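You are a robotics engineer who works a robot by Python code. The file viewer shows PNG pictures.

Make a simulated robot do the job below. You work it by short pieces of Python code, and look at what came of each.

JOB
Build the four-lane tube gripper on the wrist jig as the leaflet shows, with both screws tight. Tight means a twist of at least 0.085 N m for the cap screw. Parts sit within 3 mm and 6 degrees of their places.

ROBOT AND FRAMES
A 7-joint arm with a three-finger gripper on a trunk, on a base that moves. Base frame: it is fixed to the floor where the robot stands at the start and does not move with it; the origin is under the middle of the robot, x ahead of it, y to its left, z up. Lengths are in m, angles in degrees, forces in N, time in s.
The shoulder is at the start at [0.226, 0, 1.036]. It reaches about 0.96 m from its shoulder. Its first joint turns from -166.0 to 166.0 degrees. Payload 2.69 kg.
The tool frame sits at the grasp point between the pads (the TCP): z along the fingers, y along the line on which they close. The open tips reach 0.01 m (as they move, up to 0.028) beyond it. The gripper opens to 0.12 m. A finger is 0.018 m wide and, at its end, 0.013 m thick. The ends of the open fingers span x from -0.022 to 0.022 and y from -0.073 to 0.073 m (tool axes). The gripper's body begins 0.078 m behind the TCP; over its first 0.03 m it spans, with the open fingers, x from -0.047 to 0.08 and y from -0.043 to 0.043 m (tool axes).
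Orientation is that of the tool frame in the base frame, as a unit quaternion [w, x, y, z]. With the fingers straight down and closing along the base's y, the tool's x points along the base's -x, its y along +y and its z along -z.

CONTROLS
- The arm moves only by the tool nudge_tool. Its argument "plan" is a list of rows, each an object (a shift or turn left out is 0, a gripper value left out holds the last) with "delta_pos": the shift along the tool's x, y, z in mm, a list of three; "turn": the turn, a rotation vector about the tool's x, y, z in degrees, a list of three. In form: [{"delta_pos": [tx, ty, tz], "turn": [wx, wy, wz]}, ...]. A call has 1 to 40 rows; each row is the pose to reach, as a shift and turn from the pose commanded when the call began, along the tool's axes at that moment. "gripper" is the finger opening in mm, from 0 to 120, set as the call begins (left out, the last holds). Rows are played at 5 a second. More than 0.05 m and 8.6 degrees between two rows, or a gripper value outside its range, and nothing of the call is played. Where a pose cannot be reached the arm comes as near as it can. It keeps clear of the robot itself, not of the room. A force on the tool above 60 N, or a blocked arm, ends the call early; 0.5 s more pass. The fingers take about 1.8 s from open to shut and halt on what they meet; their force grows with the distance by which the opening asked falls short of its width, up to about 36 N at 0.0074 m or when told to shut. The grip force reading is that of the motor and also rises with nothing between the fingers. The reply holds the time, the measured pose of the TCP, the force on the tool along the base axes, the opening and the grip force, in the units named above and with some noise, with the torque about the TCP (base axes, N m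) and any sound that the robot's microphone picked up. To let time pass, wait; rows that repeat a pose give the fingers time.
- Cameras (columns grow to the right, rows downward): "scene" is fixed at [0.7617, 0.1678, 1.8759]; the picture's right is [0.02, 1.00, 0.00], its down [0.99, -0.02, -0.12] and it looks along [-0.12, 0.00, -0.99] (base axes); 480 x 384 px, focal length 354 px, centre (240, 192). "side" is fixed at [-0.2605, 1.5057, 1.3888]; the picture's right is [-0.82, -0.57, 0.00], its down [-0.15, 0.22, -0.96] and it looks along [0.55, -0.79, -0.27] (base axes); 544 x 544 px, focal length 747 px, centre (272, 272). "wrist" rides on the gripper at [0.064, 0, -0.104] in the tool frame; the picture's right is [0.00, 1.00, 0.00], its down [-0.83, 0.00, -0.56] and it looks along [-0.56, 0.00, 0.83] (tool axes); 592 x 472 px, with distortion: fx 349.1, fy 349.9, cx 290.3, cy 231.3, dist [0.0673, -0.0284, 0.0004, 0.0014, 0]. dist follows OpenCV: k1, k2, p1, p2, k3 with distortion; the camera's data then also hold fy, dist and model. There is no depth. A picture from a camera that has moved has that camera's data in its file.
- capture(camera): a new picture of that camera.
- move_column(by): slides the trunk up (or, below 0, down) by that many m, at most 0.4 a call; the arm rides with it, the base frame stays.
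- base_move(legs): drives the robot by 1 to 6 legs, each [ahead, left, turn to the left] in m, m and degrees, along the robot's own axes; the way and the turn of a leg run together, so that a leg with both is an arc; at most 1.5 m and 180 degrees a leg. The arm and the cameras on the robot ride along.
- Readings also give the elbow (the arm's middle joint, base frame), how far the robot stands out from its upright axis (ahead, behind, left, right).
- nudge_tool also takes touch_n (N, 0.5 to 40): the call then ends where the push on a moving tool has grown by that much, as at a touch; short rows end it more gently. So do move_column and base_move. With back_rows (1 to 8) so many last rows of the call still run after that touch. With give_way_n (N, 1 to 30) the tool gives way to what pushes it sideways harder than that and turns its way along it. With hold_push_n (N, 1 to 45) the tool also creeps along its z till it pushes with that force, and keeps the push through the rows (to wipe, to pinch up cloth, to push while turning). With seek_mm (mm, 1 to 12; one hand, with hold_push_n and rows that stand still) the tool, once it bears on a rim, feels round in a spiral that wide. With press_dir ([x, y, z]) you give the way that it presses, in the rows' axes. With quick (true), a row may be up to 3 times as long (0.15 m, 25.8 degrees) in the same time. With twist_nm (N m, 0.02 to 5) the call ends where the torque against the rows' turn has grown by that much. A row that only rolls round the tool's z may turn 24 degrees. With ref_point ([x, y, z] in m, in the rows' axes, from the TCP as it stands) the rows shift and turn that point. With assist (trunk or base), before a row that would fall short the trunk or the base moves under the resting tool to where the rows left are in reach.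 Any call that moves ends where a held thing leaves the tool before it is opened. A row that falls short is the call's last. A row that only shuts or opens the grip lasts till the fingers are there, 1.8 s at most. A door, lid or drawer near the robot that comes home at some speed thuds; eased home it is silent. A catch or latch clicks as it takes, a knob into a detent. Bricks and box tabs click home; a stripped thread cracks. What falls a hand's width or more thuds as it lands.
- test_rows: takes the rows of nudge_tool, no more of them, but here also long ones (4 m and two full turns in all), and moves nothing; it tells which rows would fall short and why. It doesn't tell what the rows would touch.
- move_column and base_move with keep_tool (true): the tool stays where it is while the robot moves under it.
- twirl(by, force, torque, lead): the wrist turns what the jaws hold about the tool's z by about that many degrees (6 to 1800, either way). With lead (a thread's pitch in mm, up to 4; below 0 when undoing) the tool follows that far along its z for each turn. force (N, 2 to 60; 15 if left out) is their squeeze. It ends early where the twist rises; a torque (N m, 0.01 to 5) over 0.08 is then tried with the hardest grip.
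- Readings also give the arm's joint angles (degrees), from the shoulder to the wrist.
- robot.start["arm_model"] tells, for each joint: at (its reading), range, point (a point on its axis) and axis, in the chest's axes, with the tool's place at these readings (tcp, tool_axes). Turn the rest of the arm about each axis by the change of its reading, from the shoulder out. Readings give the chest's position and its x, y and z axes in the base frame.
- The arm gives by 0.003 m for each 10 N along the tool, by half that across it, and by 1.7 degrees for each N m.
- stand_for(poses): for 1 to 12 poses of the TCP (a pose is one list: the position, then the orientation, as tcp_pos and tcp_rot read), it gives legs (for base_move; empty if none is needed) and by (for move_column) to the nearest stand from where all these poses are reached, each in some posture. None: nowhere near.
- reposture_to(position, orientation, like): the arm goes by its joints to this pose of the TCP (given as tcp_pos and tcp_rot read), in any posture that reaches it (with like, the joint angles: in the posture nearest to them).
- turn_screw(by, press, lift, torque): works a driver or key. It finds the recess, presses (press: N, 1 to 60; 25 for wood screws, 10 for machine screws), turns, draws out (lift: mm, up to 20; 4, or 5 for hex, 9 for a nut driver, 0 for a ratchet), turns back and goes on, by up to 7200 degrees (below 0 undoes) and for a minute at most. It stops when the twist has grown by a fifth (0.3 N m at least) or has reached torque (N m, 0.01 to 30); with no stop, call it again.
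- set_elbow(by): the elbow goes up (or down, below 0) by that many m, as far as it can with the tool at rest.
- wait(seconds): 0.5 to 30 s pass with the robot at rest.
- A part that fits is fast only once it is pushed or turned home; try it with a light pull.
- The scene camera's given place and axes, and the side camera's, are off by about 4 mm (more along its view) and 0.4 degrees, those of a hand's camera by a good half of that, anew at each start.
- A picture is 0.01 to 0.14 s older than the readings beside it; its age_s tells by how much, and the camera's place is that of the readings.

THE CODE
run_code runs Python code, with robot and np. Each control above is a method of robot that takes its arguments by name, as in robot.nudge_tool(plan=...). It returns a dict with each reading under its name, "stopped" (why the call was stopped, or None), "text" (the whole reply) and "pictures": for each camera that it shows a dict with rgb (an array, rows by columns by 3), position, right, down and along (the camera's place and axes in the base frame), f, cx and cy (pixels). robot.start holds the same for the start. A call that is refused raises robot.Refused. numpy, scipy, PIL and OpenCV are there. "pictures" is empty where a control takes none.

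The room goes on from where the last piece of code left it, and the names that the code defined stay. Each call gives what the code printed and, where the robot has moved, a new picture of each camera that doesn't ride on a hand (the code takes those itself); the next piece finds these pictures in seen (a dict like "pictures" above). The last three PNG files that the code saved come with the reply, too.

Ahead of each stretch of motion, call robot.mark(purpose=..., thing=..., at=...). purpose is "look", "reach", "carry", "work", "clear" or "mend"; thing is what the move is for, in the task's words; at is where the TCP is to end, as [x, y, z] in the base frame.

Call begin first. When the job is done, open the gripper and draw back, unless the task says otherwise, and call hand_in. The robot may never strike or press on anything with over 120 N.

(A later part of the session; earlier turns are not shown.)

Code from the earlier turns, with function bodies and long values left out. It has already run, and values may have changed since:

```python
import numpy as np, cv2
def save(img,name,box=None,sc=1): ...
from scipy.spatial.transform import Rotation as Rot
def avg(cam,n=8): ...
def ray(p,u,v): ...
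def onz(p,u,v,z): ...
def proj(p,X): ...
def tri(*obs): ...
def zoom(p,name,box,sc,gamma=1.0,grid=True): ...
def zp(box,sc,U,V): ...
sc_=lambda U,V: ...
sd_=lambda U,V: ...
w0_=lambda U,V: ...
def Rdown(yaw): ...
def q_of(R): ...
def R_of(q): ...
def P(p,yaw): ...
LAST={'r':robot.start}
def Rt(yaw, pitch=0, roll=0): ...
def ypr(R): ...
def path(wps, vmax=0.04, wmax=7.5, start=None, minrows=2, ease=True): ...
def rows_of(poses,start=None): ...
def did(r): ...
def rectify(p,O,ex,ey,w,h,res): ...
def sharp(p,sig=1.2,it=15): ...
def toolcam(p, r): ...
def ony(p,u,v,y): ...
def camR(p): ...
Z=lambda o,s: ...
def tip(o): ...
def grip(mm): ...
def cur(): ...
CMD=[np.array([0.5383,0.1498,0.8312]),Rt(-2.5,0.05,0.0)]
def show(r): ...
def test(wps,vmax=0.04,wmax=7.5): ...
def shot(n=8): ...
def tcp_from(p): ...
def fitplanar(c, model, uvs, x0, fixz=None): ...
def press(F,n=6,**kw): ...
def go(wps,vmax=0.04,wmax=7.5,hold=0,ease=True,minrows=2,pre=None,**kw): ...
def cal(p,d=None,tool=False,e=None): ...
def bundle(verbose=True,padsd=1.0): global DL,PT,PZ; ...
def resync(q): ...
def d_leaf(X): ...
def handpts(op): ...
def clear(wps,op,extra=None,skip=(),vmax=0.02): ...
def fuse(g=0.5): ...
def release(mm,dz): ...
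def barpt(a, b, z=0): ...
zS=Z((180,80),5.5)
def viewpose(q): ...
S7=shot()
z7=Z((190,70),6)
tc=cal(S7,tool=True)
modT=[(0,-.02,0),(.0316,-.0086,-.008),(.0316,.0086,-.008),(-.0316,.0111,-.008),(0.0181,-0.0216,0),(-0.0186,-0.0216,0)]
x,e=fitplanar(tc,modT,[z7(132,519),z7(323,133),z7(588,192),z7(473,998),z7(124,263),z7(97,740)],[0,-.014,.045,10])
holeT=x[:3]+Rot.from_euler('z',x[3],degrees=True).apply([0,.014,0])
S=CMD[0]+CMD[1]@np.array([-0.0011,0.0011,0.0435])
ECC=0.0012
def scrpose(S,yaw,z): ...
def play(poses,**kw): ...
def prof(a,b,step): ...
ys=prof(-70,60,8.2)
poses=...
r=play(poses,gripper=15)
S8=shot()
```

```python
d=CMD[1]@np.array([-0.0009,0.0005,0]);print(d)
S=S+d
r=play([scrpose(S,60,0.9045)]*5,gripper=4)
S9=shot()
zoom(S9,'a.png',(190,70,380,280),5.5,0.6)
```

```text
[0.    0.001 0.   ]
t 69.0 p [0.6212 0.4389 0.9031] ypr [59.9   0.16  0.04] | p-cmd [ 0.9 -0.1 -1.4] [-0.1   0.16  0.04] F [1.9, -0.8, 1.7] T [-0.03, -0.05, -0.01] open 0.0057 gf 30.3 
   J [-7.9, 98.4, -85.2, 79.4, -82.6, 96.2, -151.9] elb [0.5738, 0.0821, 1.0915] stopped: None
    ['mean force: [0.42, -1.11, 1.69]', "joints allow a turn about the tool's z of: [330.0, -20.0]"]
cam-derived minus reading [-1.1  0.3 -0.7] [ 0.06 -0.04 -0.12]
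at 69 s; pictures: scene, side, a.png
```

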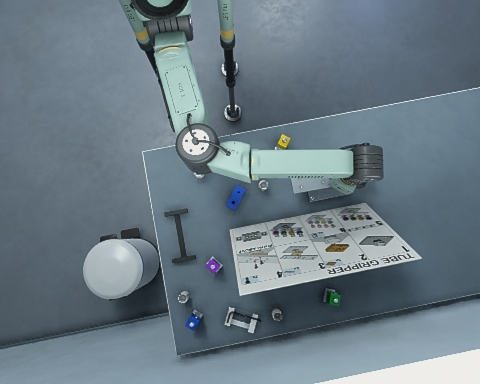

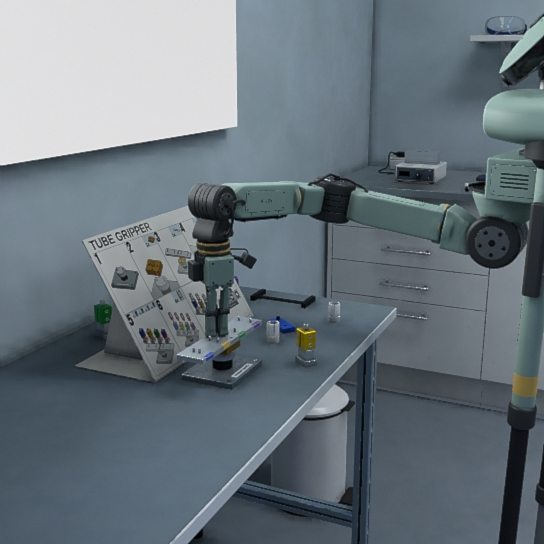

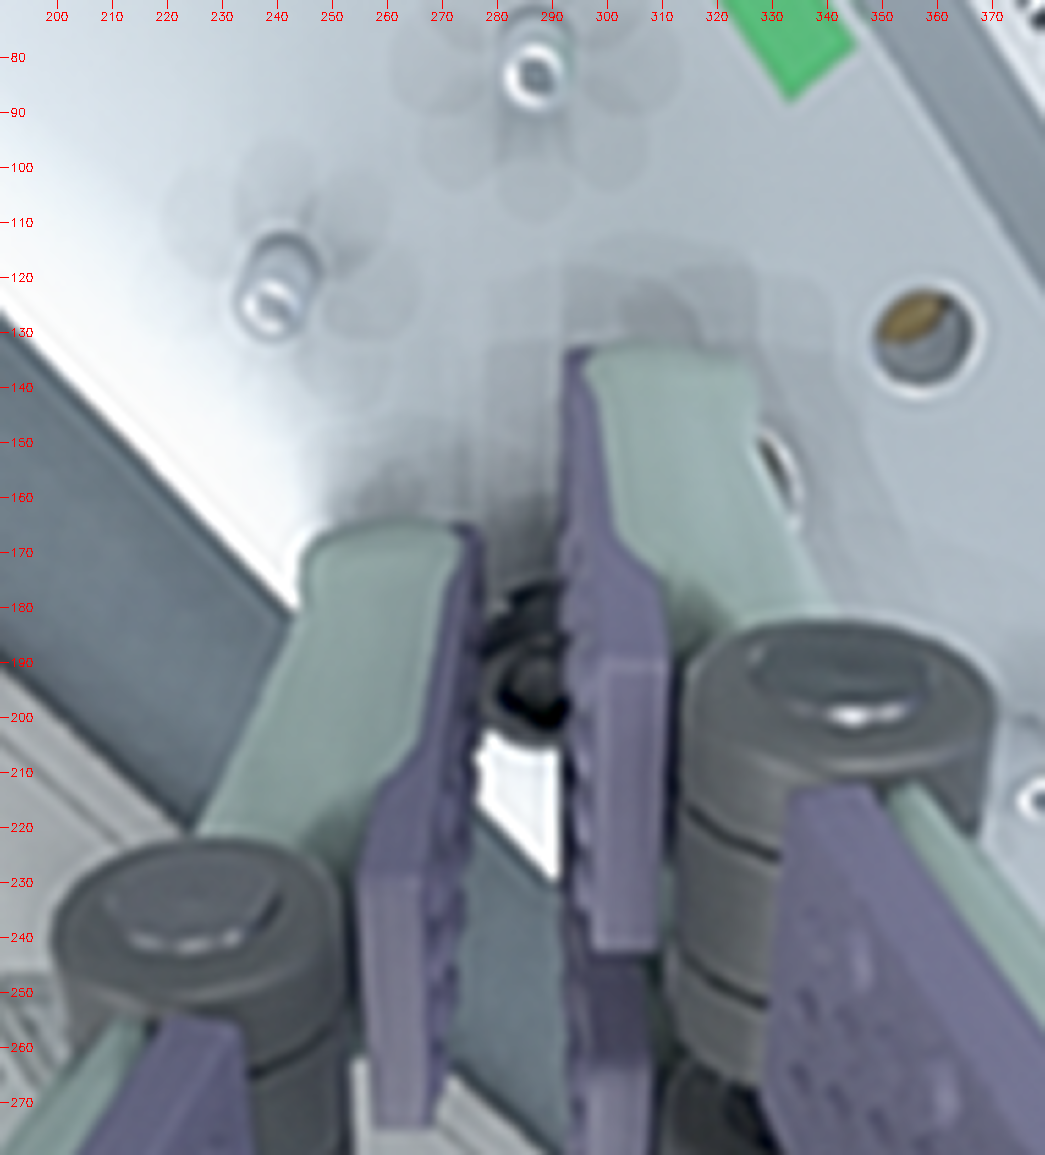

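```python
z9=Z((190,70),5.5)
modT=[(0,-.02,0),(-.0316,-.0111,-.008),(-.0316,.0111,-.008),(-0.0186,-0.0216,0),(-0.0186,-0.027,0)]
for q,u in [(S8,[(925,336),(539,80),(277,310),(792,104),(857,47)]),(S9,[(924,336),(535,77),(271,307),(791,103),(857,47)])]:
    x,e=fitplanar(tc,modT,[z9(*a) for a in u],[0.01,.01,.03,140]);print(x,e)
    holeT=x[:3]+Rot.from_euler('z',x[3],degrees=True).apply([0,.014,0]);print('hole in tool',holeT)
    for hh in (0.009,0.010,0.011): print(hh,proj(tc,[holeT-[0,0,hh]]).ravel())
```

```text
[  0.0085   0.013    0.0299 139.8053] 0.29401597960495035
hole in tool [-0.0005  0.0023  0.0299]
0.009 [290.0609 192.4422]
0.01 [290.0564 193.603 ]
0.011 [290.0518 194.7775]
[  0.0088   0.0126   0.029  140.1054] 0.3463133878551638
hole in tool [-0.0002  0.0019  0.029 ]
0.009 [289.1046 192.7118]
0.01 [289.0943 193.882 ]
0.011 [289.0839 195.0661]
at 69 s; pictures: none, as the robot has not moved
```

```python
ECC=0.0016
def roll(deg,step=22,dz=0,pre=0,hold=0,ecc=None,**kw):
    e=np.array([0,ECC if ecc is None else ecc,0]);A=np.r_[np.zeros(pre),prof(0,deg,step)];A=np.r_[A,[deg]*hold]
    rows=[{'turn':[0,0,float(a)],'delta_pos':[0,0,float(dz*1000*a/deg)]} for a in A]
    y0=LAST['yaw'];p0,R0=CMD
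    r=robot.nudge_tool(plan=rows,ref_point=[float(a) for a in e],**kw);LAST['r']=r
    a=deg
    if r['stopped']:
        ym=ypr(cur()[1])[0];c=[y0-ym+360*k for k in(-1,0,1)]
        a=min(c,key=lambda v:abs(v-np.clip(v,min(0,deg),max(0,deg))))
    R=R0@Rot.from_euler('z',a,degrees=True).as_matrix()
    CMD[:]=[p0+R0@(e+[0,0,dz*a/deg])-R@e,R];LAST['yaw']=y0-a
    return did(r)
robot.mark(purpose='work',thing='cap screw',at=[0.619,0.439,0.903])
r=roll(310,step=20,twist_nm=0.1,hold=2)
S10=shot()
zoom(S10,'a.png',(170,60,400,290),5,0.6)
zoom(avg('side',8),'b.png',(195,300,245,350),16,0.7)
```

```text
t 70.7 p [0.6194 0.4381 0.9023] ypr [-11.14   0.01  -0.11] | p-cmd [ 0.8 -0.1 -2.2] [-0.    0.01 -0.11] F [1.3, -0.6, -0.4] T [0.02, 0.02, 0.01] open 0.0057 gf 29.9 
   J [-7.6, 100.8, -88.0, 79.7, -79.7, 93.9, -80.8] elb [0.5756, 0.0822, 1.1077] stopped: stopped in row 5: the torque grew by the amount asked; the commanded pose is now the measured one
    ["joints allow a turn about the tool's z of: [260.0, -90.0]", 'stopped in row 5: the torque grew by the amount asked; the commanded pose is now the measured one']
cam-derived minus reading [0.  0.3 0.5] [ 0.05 -0.04  0.08]
at 71 s; pictures: scene, side, a.png, b.png
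```

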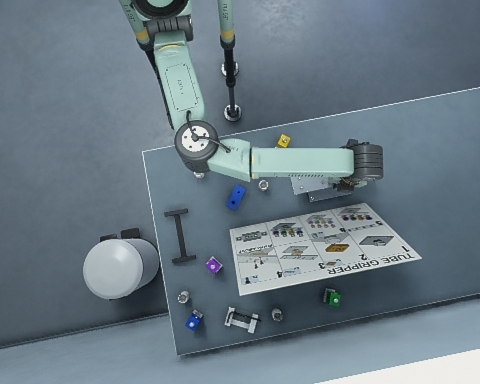

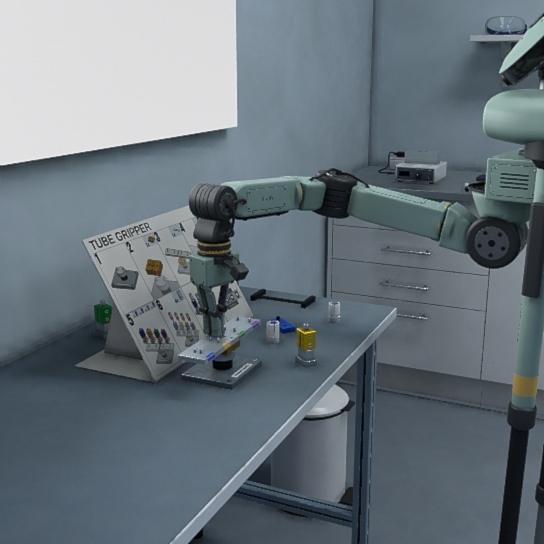

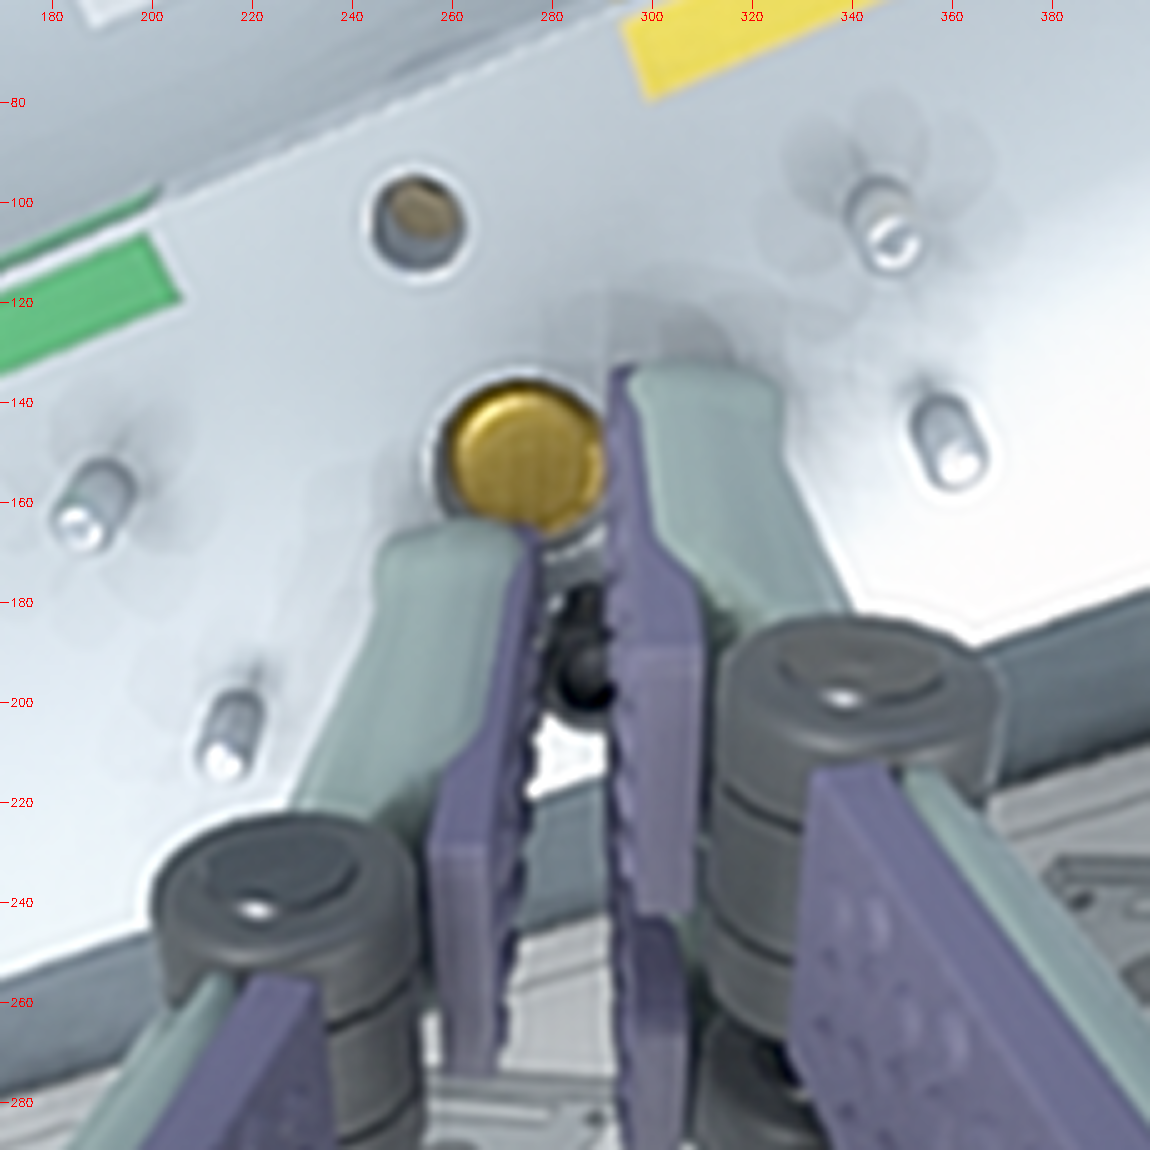

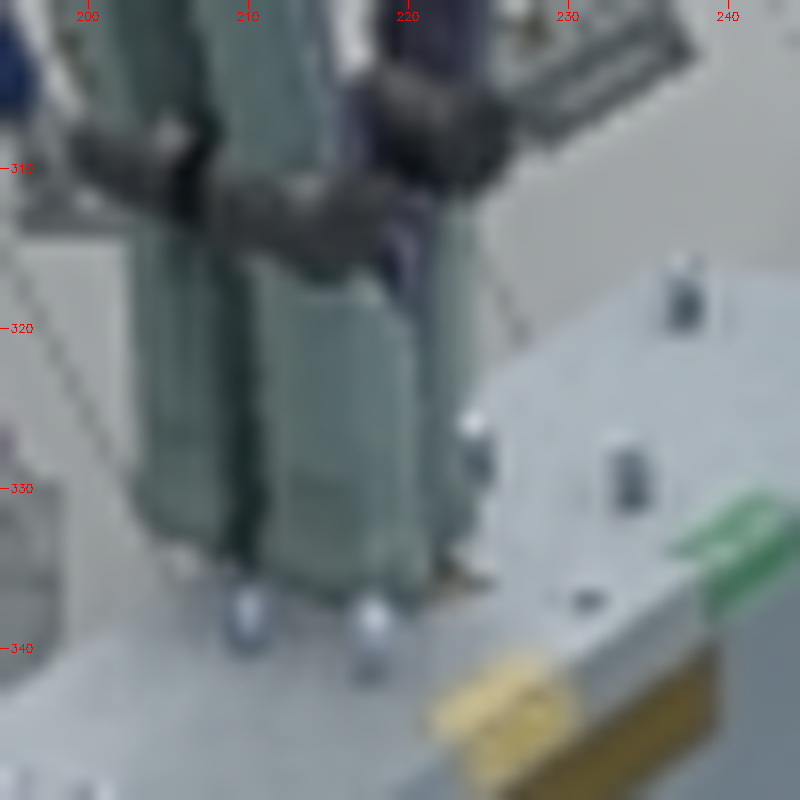

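```python
z10=Z((170,60),5)
modT=[(0,-.02,0),(-.0316,-.0111,-.008),(-.0316,.0111,-.008),(.0316,-.0086,-.008),(.0316,.0086,-.008),(-0.0186,-0.0216,0),(-0.0186,-0.027,0),(0.0181,-0.0216,0)]
x,e=fitplanar(tc,modT,[z10(*a) for a in [(419,222),(80,528),(225,758),(893,241),(957,462),(183,299),(146,231),(649,103)]],[0.01,0,.03,70]);print(x,e,'bar heading',LAST['yaw']+180-x[3])
holeT=x[:3]+Rot.from_euler('z',x[3],degrees=True).apply([0,.014,0]);print('hole in tool',holeT)
for hh in (0.009,0.010,0.011): print(hh,proj(tc,[holeT-[0,0,hh],holeT-[0.0045,0,hh-0.0005]]).ravel())
print(z10(592,678),z10(592,728))
SD3=avg('side',8);zoom(SD3,'b.png',(165,300,275,385),10,0.7)
```

```text
[ 0.0128 -0.0039  0.0282 67.976 ] 0.48046649579942624 bar heading 100.88798378776393
hole in tool [-0.0002  0.0013  0.0282]
0.009 [287.6848 193.5517 287.6554 202.8977]
0.01 [287.666  194.7325 287.6369 204.1082]
0.011 [287.6469 195.9274 287.6181 205.3329]
[287.9 195.1] [287.9 205.1]
at 71 s; pictures: b.png
```

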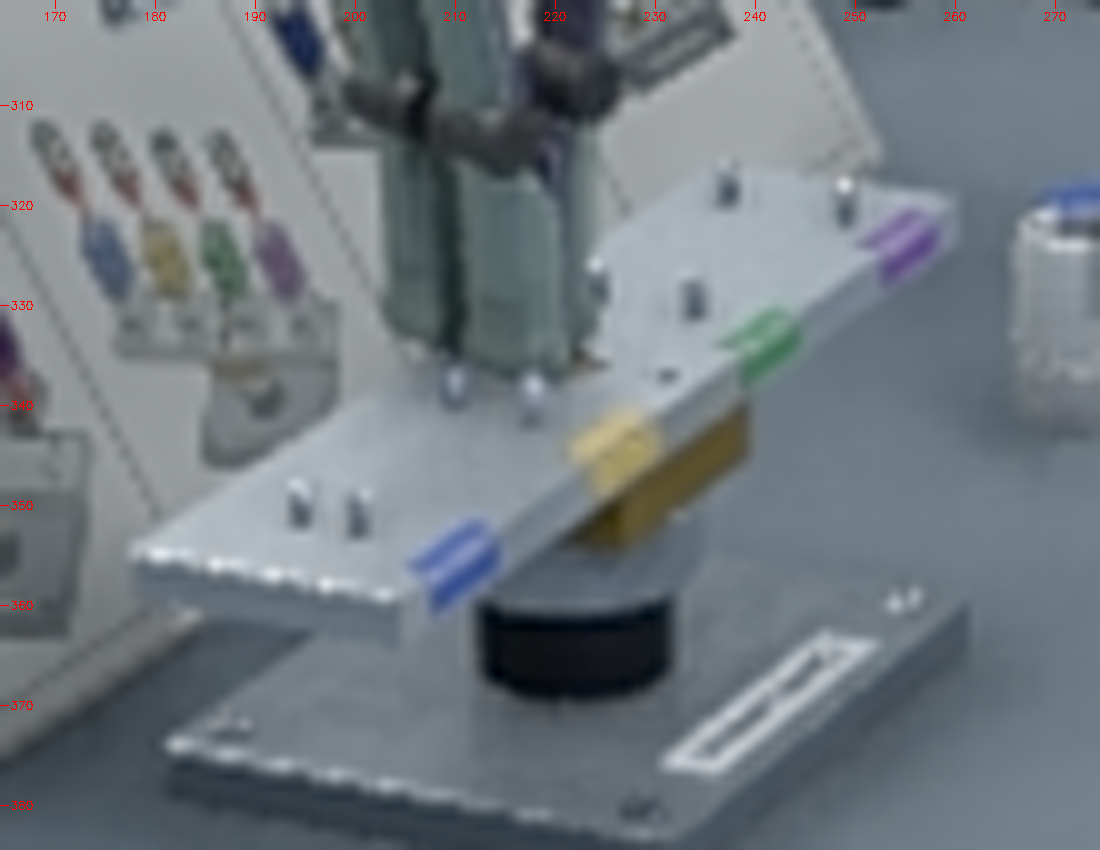

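```python
def roll(deg,step=22,dz=0,pre=0,hold=0,ecc=None,shift=(0,0,0),**kw):
    # shift (tool axes) is made in the pre rows; then a pure roll about the screw's axis
    e=np.array([0,ECC if ecc is None else ecc,0]);sh=np.array(shift,float)
    A=np.r_[prof(0,deg,step),[deg]*hold]
    rows=[{'turn':[0,0,0],'delta_pos':[float(b) for b in 1000*sh*(i==pre-1)]} for i in range(pre)]
    rows+=[{'turn':[0,0,float(a)],'delta_pos':[float(b) for b in 1000*(sh+[0,0,dz*a/deg])]} for a in A]
    y0=LAST['yaw'];p0,R0=CMD
    r=robot.nudge_tool(plan=rows,ref_point=[float(a) for a in e],**kw);LAST['r']=r
    a=deg
    if r['stopped']:
        ym=ypr(cur()[1])[0];c=[y0-ym+360*k for k in(-1,0,1)]
        a=min(c,key=lambda v:abs(v-np.clip(v,min(0,deg),max(0,deg))))
    R=R0@Rot.from_euler('z',a,degrees=True).as_matrix()
    CMD[:]=[p0+R0@(e+sh+[0,0,dz*a/deg])-R@e,R];LAST['yaw']=y0-a
    if r['stopped']: CMD[0][2]=cur()[0][2]
    return did(r)
CMD[0][2]=0.9027
r=roll(-71,pre=3,shift=(0,0,-0.003),gripper=11.5,twist_nm=0.15)
S11=shot()
zoom(S11,'a.png',(170,60,400,290),5,0.6)
```

```text
t 73.0 p [0.6209 0.4399 0.9098] ypr [59.85 -0.14  0.21] | p-cmd [0.6 0.9 4.1] [-0.02 -0.14  0.21] F [0.4, 0.4, -0.4] T [0.0, 0.02, -0.03] open 0.0119 gf 0.1 
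   J [-8.2, 98.9, -84.9, 78.6, -82.0, 96.7, -152.1] elb [0.5747, 0.0863, 1.0978] stopped: None
    ["joints allow a turn about the tool's z of: [330.0, -20.0]"]
cam-derived minus reading [ 0.6  0.4 -1.7] [ 0.07 -0.03 -0.17]
at 73 s; pictures: scene, side, a.png
```

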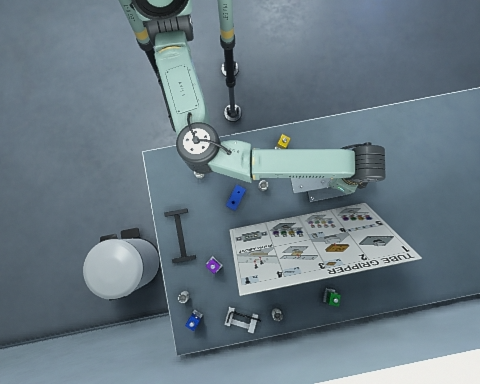

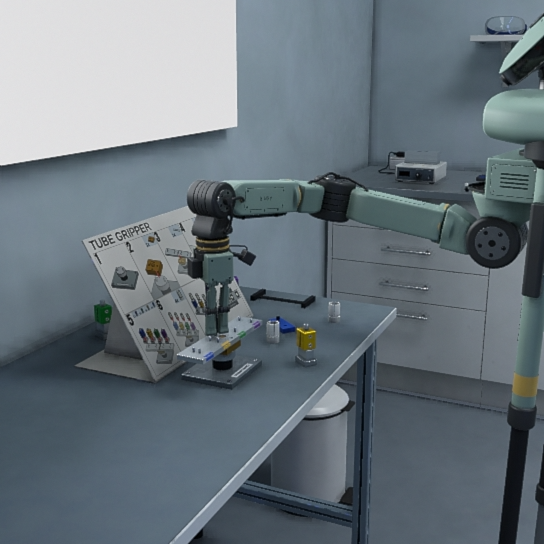

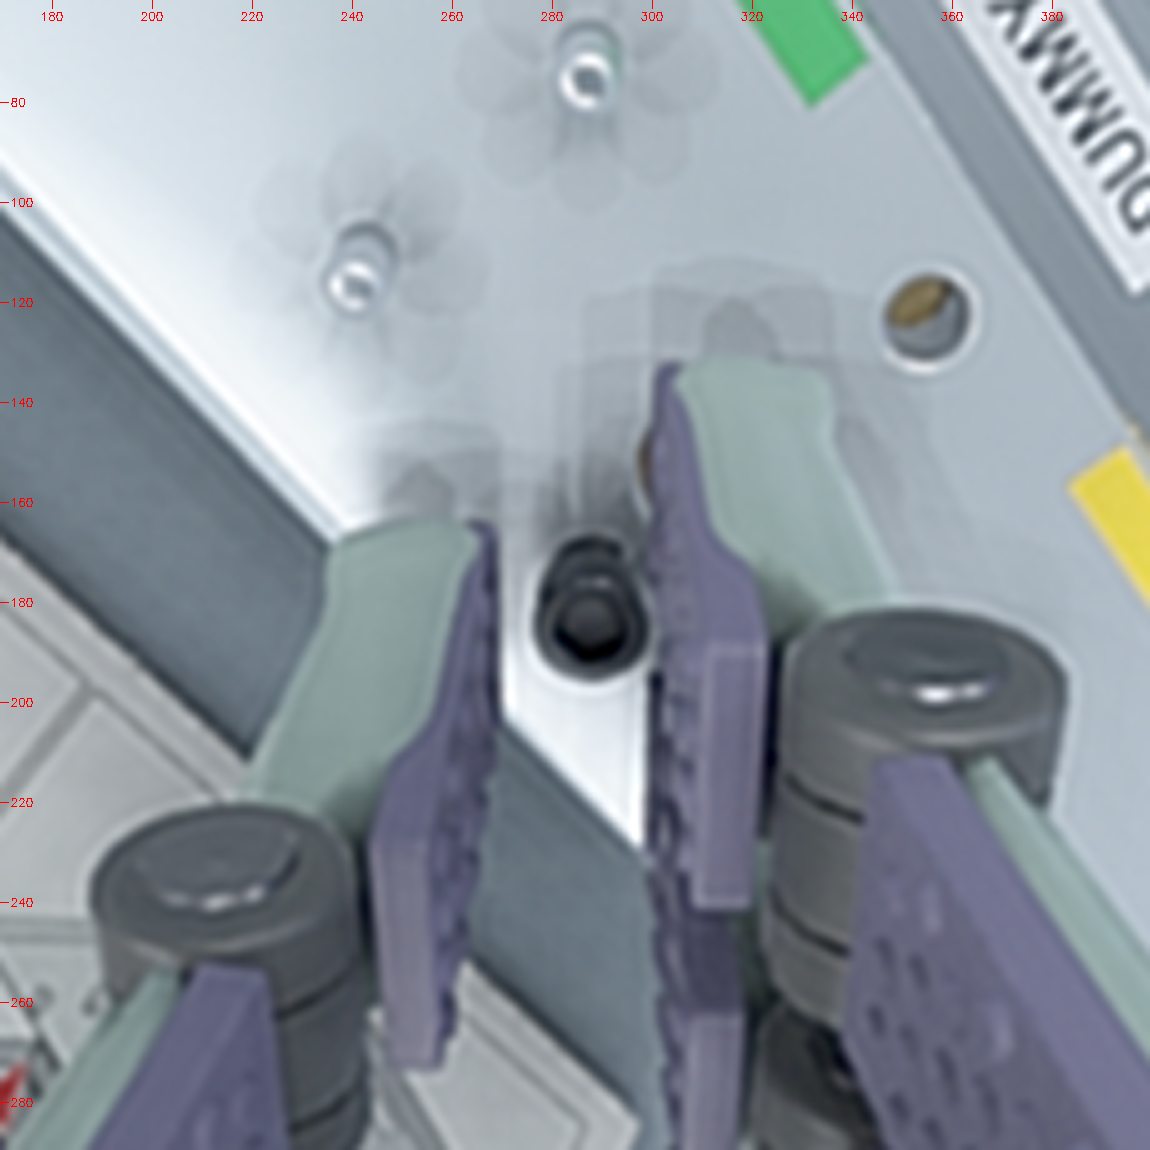

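```python
def track(ref,uv,q,hw=8,sr=14):
    a=cv2.cvtColor(np.asarray(ref['rgb'],np.float32),cv2.COLOR_RGB2GRAY) if False else np.asarray(ref['rgb'],np.float32)
    b=np.asarray(q['rgb'],np.float32)
    T=cv2.getRectSubPix(a,(2*hw+1,2*hw+1),(float(uv[0]),float(uv[1])))
    I=cv2.getRectSubPix(b,(2*(hw+sr)+1,)*2,(float(uv[0]),float(uv[1])))
    m=cv2.matchTemplate(I,T,cv2.TM_CCOEFF_NORMED);j,i=np.unravel_index(np.argmax(m[1:-1,1:-1]),(2*sr-1,2*sr-1));i+=1;j+=1
    f=lambda l,c,r_:0.5*(l-r_)/(l-2*c+r_)
    return np.array([uv[0]+i-sr+f(*m[j,i-1:i+2]),uv[1]+j-sr+f(*m[j-1:j+2,i])]),m[j,i]
def headblob(q,u0=287.5,v0=187):
    g=np.asarray(q['rgb'],float).mean(2);g=cv2.resize(g[160:215,270:302].astype(np.float32),None,fx=8,fy=8,interpolation=cv2.INTER_CUBIC)
    col=g[:,int((u0-270+.5)*8)-12:int((u0-270+.5)*8)+12].mean(1)
    k=int(np.argmin(col));bg=np.median(col[k+60:k+140]) if k+70<len(col) else col[-1];thr=(bg+np.percentile(col[max(0,k-40):k+20],70))/2
    e=k+np.argmax(col[k:]>thr);far=160+e/8-.5
    row=g[max(0,e-80):e-64].mean(0);c=int((u0-270+.5)*8);thr2=(row[c-60:c+60].mean()+row[:30].max())/2
    l=c-np.argmax(row[:c][::-1]>thr2)
    return far,270+l/8-.5
REF=S11;REFuv=[z10(*a) for a in [(926,319),(588,79),(353,286),(812,107),(868,60),(1069,485)]]
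REFmod=[(0,-.02,0),(-.0316,-.0111,-.008),(-.0316,.0111,-.008),(-0.0186,-0.0216,0),(-0.0186,-0.027,0),(0.0181,-0.0216,0)]
def locate(q,hb_=0.014,x0=(0.01,.01,.03,140)):
    tr=[track(REF,u,q) for u in REFuv];ok=[i for i,t_ in enumerate(tr) if t_[1]>0.75]
    x,e=fitplanar(tc,[REFmod[i] for i in ok],[tr[i][0] for i in ok],list(x0))
    hT=x[:3]+Rot.from_euler('z',x[3],degrees=True).apply([0,hb_,0])
    far,left=headblob(q)
    hs=np.linspace(0.002,0.014,50);v=[proj(tc,[hT-[0.0045,0,a-0.0005]])[0,1] for a in hs];hh=np.interp(far,v,hs)
    print('n',len(ok),'rms %.2f'%e,'hole in tool',hT*1000,'bar heading %.2f'%(LAST['yaw']+180-x[3]),'far %.1f left %.1f head height %.1f'%(far,left,hh*1000))
    return hT,hh
hT,hh=locate(S11)
```

```text
n 6 rms 0.52 hole in tool [ 1.2852  1.4769 33.9491] bar heading 99.22 far 195.9 left 276.4 head height 11.5
at 73 s; pictures: none, as the robot has not moved
```

```python
def shift(d,rows=1,**kw):
    d=np.array(d,float);r=robot.nudge_tool(plan=[{'delta_pos':[float(a) for a in d*1000]}]*rows,**kw);LAST['r']=r
    CMD[0]=CMD[0]+CMD[1]@d;return did(r)
CMD[0][2]=0.8742+0.0339
r=shift([0.0011,0,0.002])
q=shot(4);hT,hh=locate(q)
r=roll(310,step=20,pre=3,gripper=4,twist_nm=0.12,hold=2,dz=0.0007)
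S12=shot()
zoom(S12,'a.png',(170,60,400,290),5,0.6)
zoom(avg('side',8),'b.png',(195,300,245,350),16,0.7)
```

```text
t 73.5 p [0.6198 0.4388 0.9066] ypr [59.85 -0.2   0.11] | p-cmd [0.1 0.7 0.5] [-0.02 -0.2   0.11] F [-0.8, -0.5, 0.4] T [0.01, -0.02, 0.02] open 0.0119 gf 0.0 
   J [-8.0, 98.8, -85.1, 79.1, -82.0, 96.6, -151.9] elb [0.5724, 0.084, 1.0982] stopped: None
    ["joints allow a turn about the tool's z of: [330.0, -20.0]"]
cam-derived minus reading [ 0.2  1.4 -0.7] [ 0.12 -0.15 -0.01]
n 6 rms 0.54 hole in tool [-0.2133  0.8498 31.6471] bar heading 99.18 far 201.8 left 274.4 head height 11.4
t 78.5 p [0.6212 0.4404 0.9063] ypr [109.54  -0.07   0.09] | p-cmd [1.3 1.  0.9] [-0.33 -0.07  0.09] F [0.0, 0.5, 0.4] T [0.01, -0.02, -0.03] open 0.0069 gf 28.3 
   J [-9.0, 112.8, -102.6, 79.0, -65.0, 82.9, 154.3] elb [0.5509, 0.086, 1.1683] stopped: None
    ['mean force: [-0.16, -0.6, -0.38]', "joints allow a turn about the tool's z of: [20.0, -330.0]"]
cam-derived minus reading [-2.4  1.2 -1. ] [ 0.23  0.1  -0.07]
at 79 s; pictures: scene, side, a.png, b.png
```

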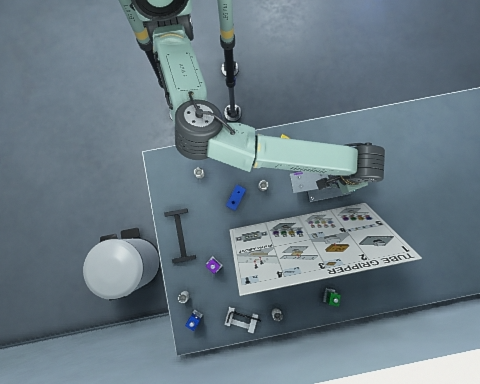

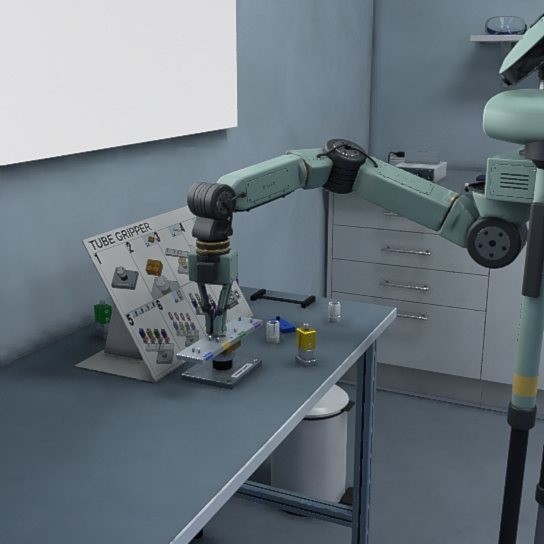

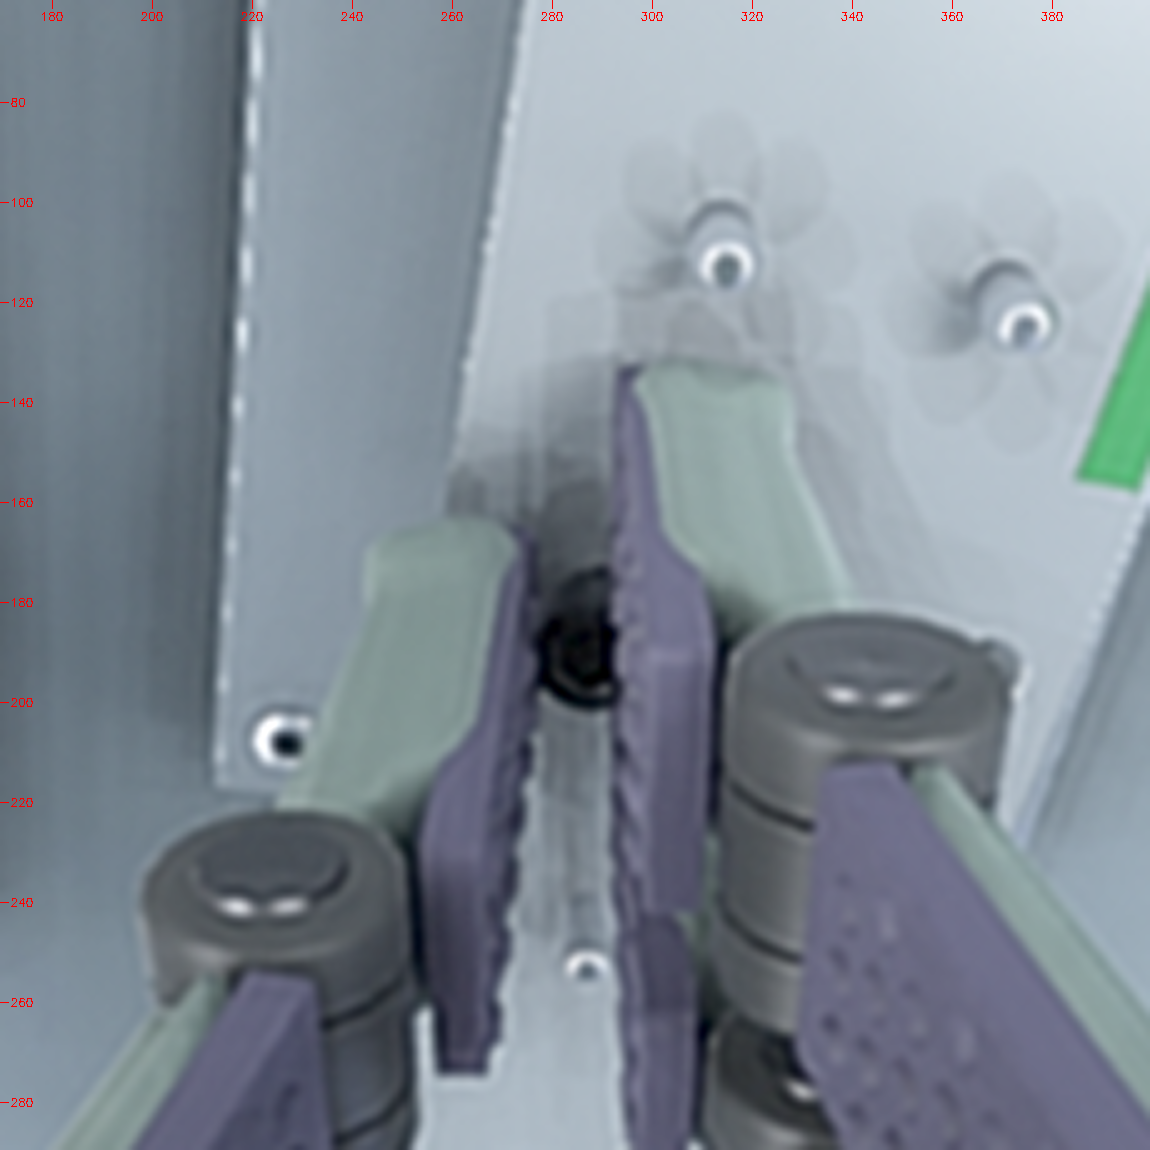

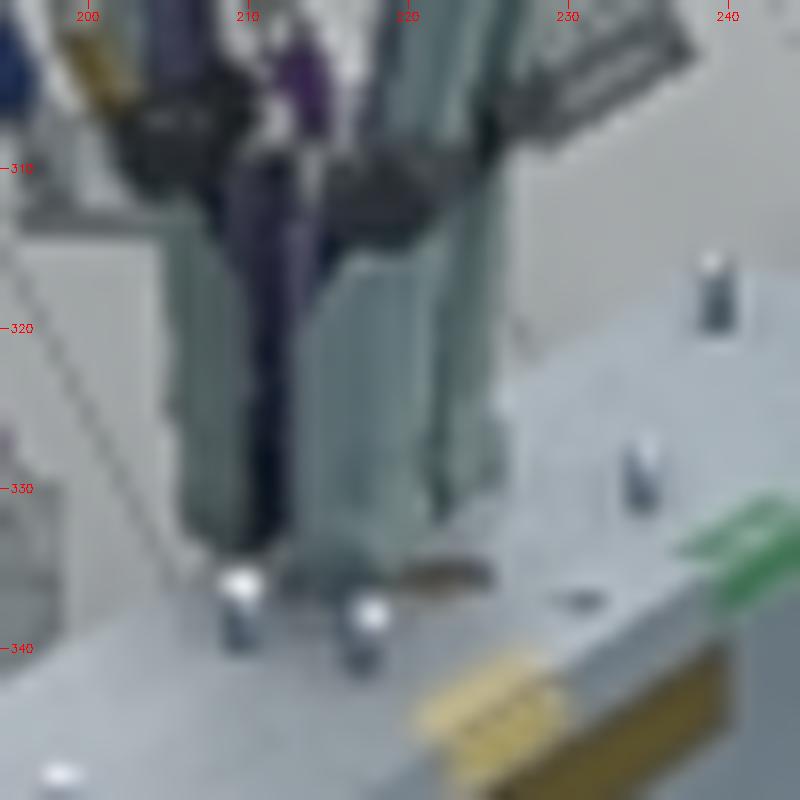

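```python
r=roll(-310,step=23,pre=2,gripper=11.5,twist_nm=0.15)
q=shot(6);hT,hh=locate(q)
zoom(q,'a.png',(170,60,400,290),4,0.6)
zoom(avg('side',8),'b.png',(195,300,245,350),14,0.7)
```

```text
t 82.6 p [0.62   0.4391 0.9061] ypr [59.85  0.04 -0.16] | p-cmd [0.3 1.  0.7] [-0.02  0.04 -0.16] F [0.1, 0.0, 0.1] T [0.0, 0.0, 0.0] open 0.0119 gf 0.0 
   J [-7.9, 98.1, -84.5, 79.5, -83.0, 96.9, -151.7] elb [0.5731, 0.0805, 1.0939] stopped: None
    ["joints allow a turn about the tool's z of: [330.0, -20.0]"]
cam-derived minus reading [-0.9  0.9 -1.6] [ 0.27 -0.05 -0.02]
n 6 rms 0.56 hole in tool [-0.4393  1.0343 29.5392] bar heading 98.55 far 203.5 left 274.8 head height 10.4
at 83 s; pictures: scene, side, a.png, b.png
```

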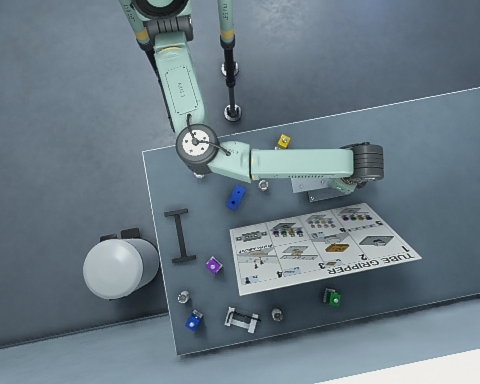

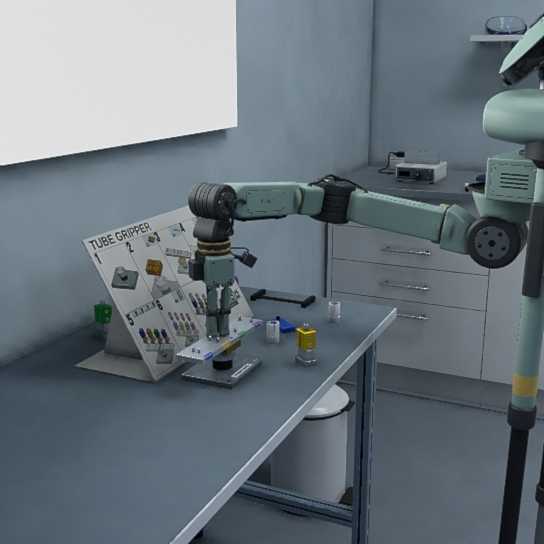

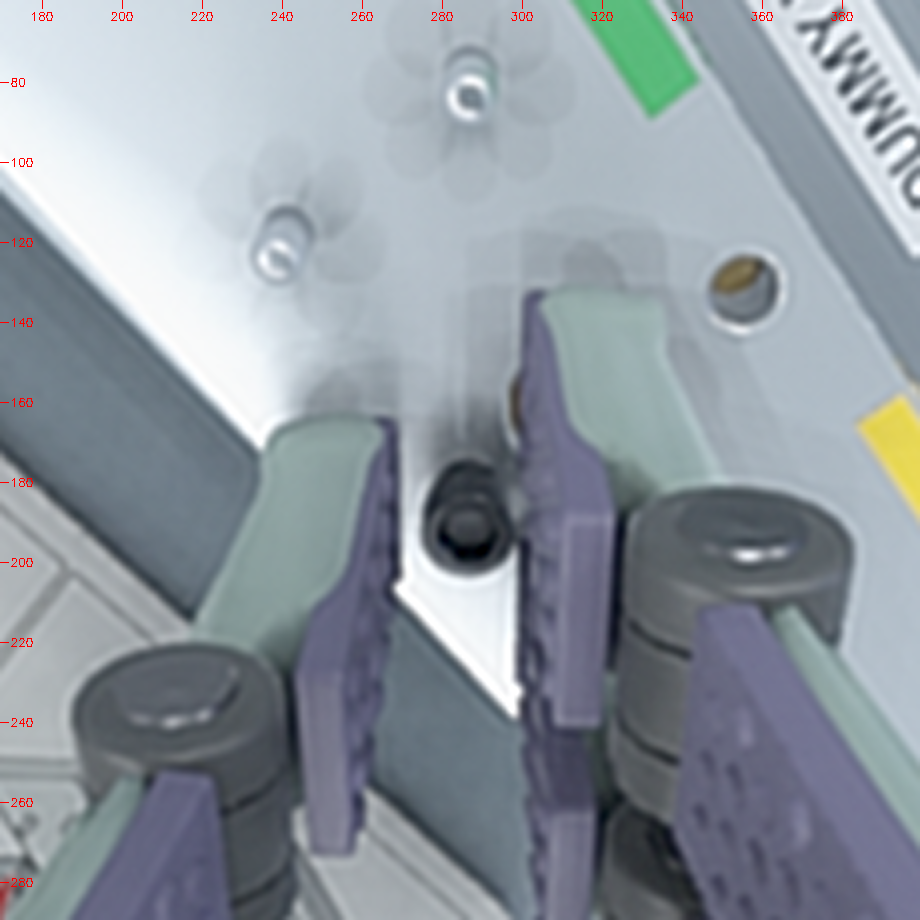

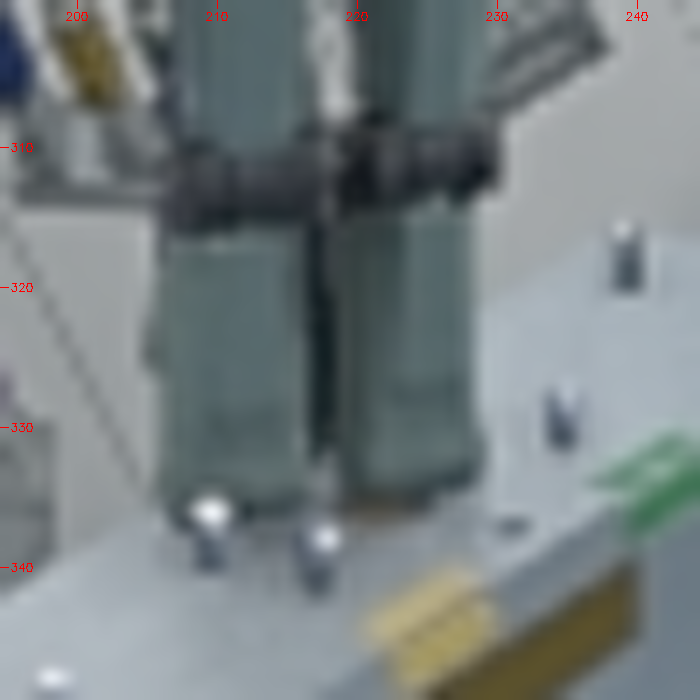

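```python
CMD[0][2]=0.8742+hT[2]
S_rear=CMD[0]+CMD[1]@hT;print('rear',S_rear)
s2=PT['scr2'];print(s2)
w=[(CMD[0]+[0,-0.002,0.022],60),((0.625,0.36,0.94),57),((0.662,0.19,0.91),52),((s2[0],s2[1],0.868),50)]
clear(w,0.02)
if test(w):
    robot.mark(purpose='reach',thing='cap screw',at=[float(s2[0]),float(s2[1]),0.8435])
    r=go(w,gripper=18)
    fuse()
    S13=shot()
    zoom(S13,'a.png',(180,80,400,300),5.5,0.7)
```

```text
rear [0.6191 0.439  0.8742]
[0.6693 0.1515 0.8206]
{'leaf': 0.061, 'zmin': 0.84, 'c2': 0.043}
11 rows: every row is in reach
t 85.2 p [0.6688 0.1526 0.87  ] ypr [49.95  0.1  -0.05] | p-cmd [-0.5  1.1  2. ] [-0.05  0.1  -0.05] F [0.8, -0.3, 0.6] T [0.02, 0.0, 0.0] open 0.0181 gf 0.1 
   J [35.8, 92.5, -81.5, 109.5, -84.8, 97.1, -155.8] elb [0.5388, -0.1814, 1.0556] stopped: None
    ["joints allow a turn about the tool's z of: [330.0, -10.0]"]
fused by [-0.4  0.5  2.5] -> [0.6689 0.152  0.8705] [50.    0.02 -0.01]
cam-derived minus reading [-0.5 -0.3  1.6] [ 0.14 -0.02  0.01]
at 85 s; pictures: scene, side, a.png
```

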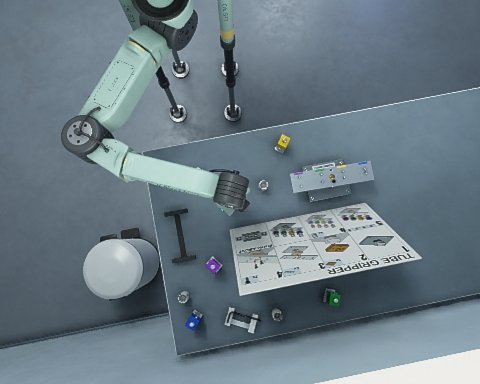

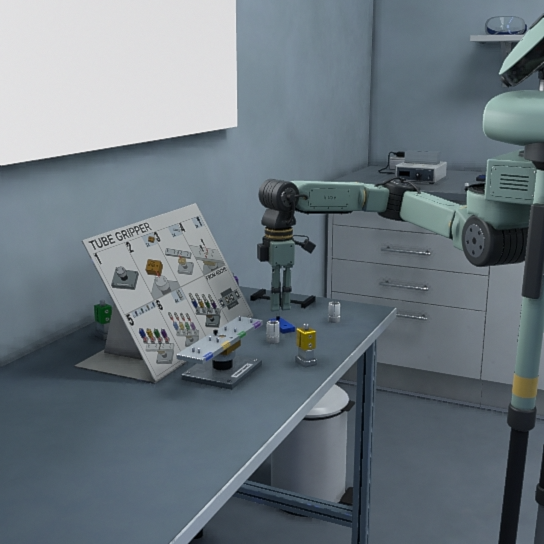

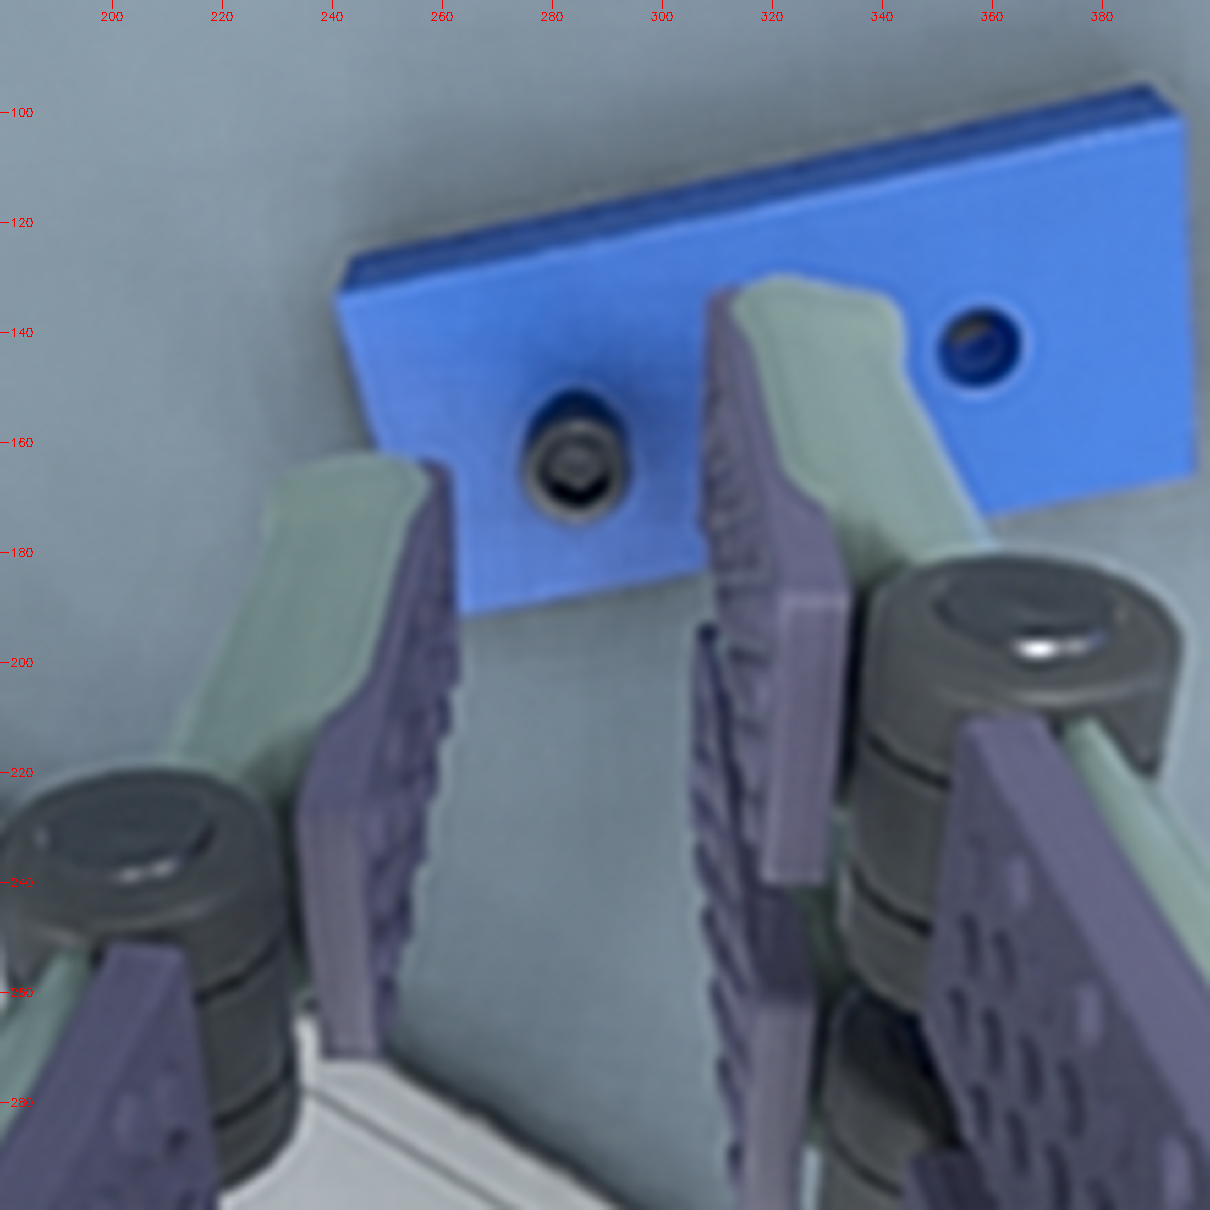

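```python
Hm=np.array([PT[k] for k in('hold3','hold1','hold2')]);Hm=(Hm-Hm[0])*[1,-1,0]
x,e=fitplanar(tc,Hm,[zS(336,297),zS(1186,121),zS(1197,475)],[0.015,-.02,.06,-120]);print(x,e)
hd=onz(tc,*zS(577,469),x[2]-0.0099);print(hd)
tgt=CMD[0]+CMD[1]@(hd-[0,0.0012,0.022]);print(tgt)
r=go([(tgt,50)],vmax=0.012)
q=shot(4);print(headblob(q),proj(tc,[[-0.0045,0.0012,0.0225]]))
zoom(q,'a.png',(230,120,350,240),7,0.6)
```

```text
[   0.0109   -0.021     0.0578 -130.2187] 0.3146783113486716
[-0.0002 -0.0004  0.0479]
[0.6703 0.1511 0.8446]
t 86.5 p [0.6704 0.1511 0.8444] ypr [49.95 -0.    0.  ] | p-cmd [ 0.1 -0.  -0.2] [-0.05  0.    0.  ] F [0.8, 0.0, 0.5] T [-0.02, -0.01, 0.0] open 0.0181 gf 0.2 
   J [36.1, 90.8, -84.1, 109.9, -87.3, 95.3, -156.0] elb [0.5388, -0.1835, 1.0464] stopped: None
    ["joints allow a turn about the tool's z of: [330.0, -10.0]"]
cam-derived minus reading [-0.3  0.2 -0.1] [0.09 0.08 0.07]
(np.float64(198.25), np.float64(278.625)) [[287.3559 199.1939]]
at 87 s; pictures: scene, side, a.png
```

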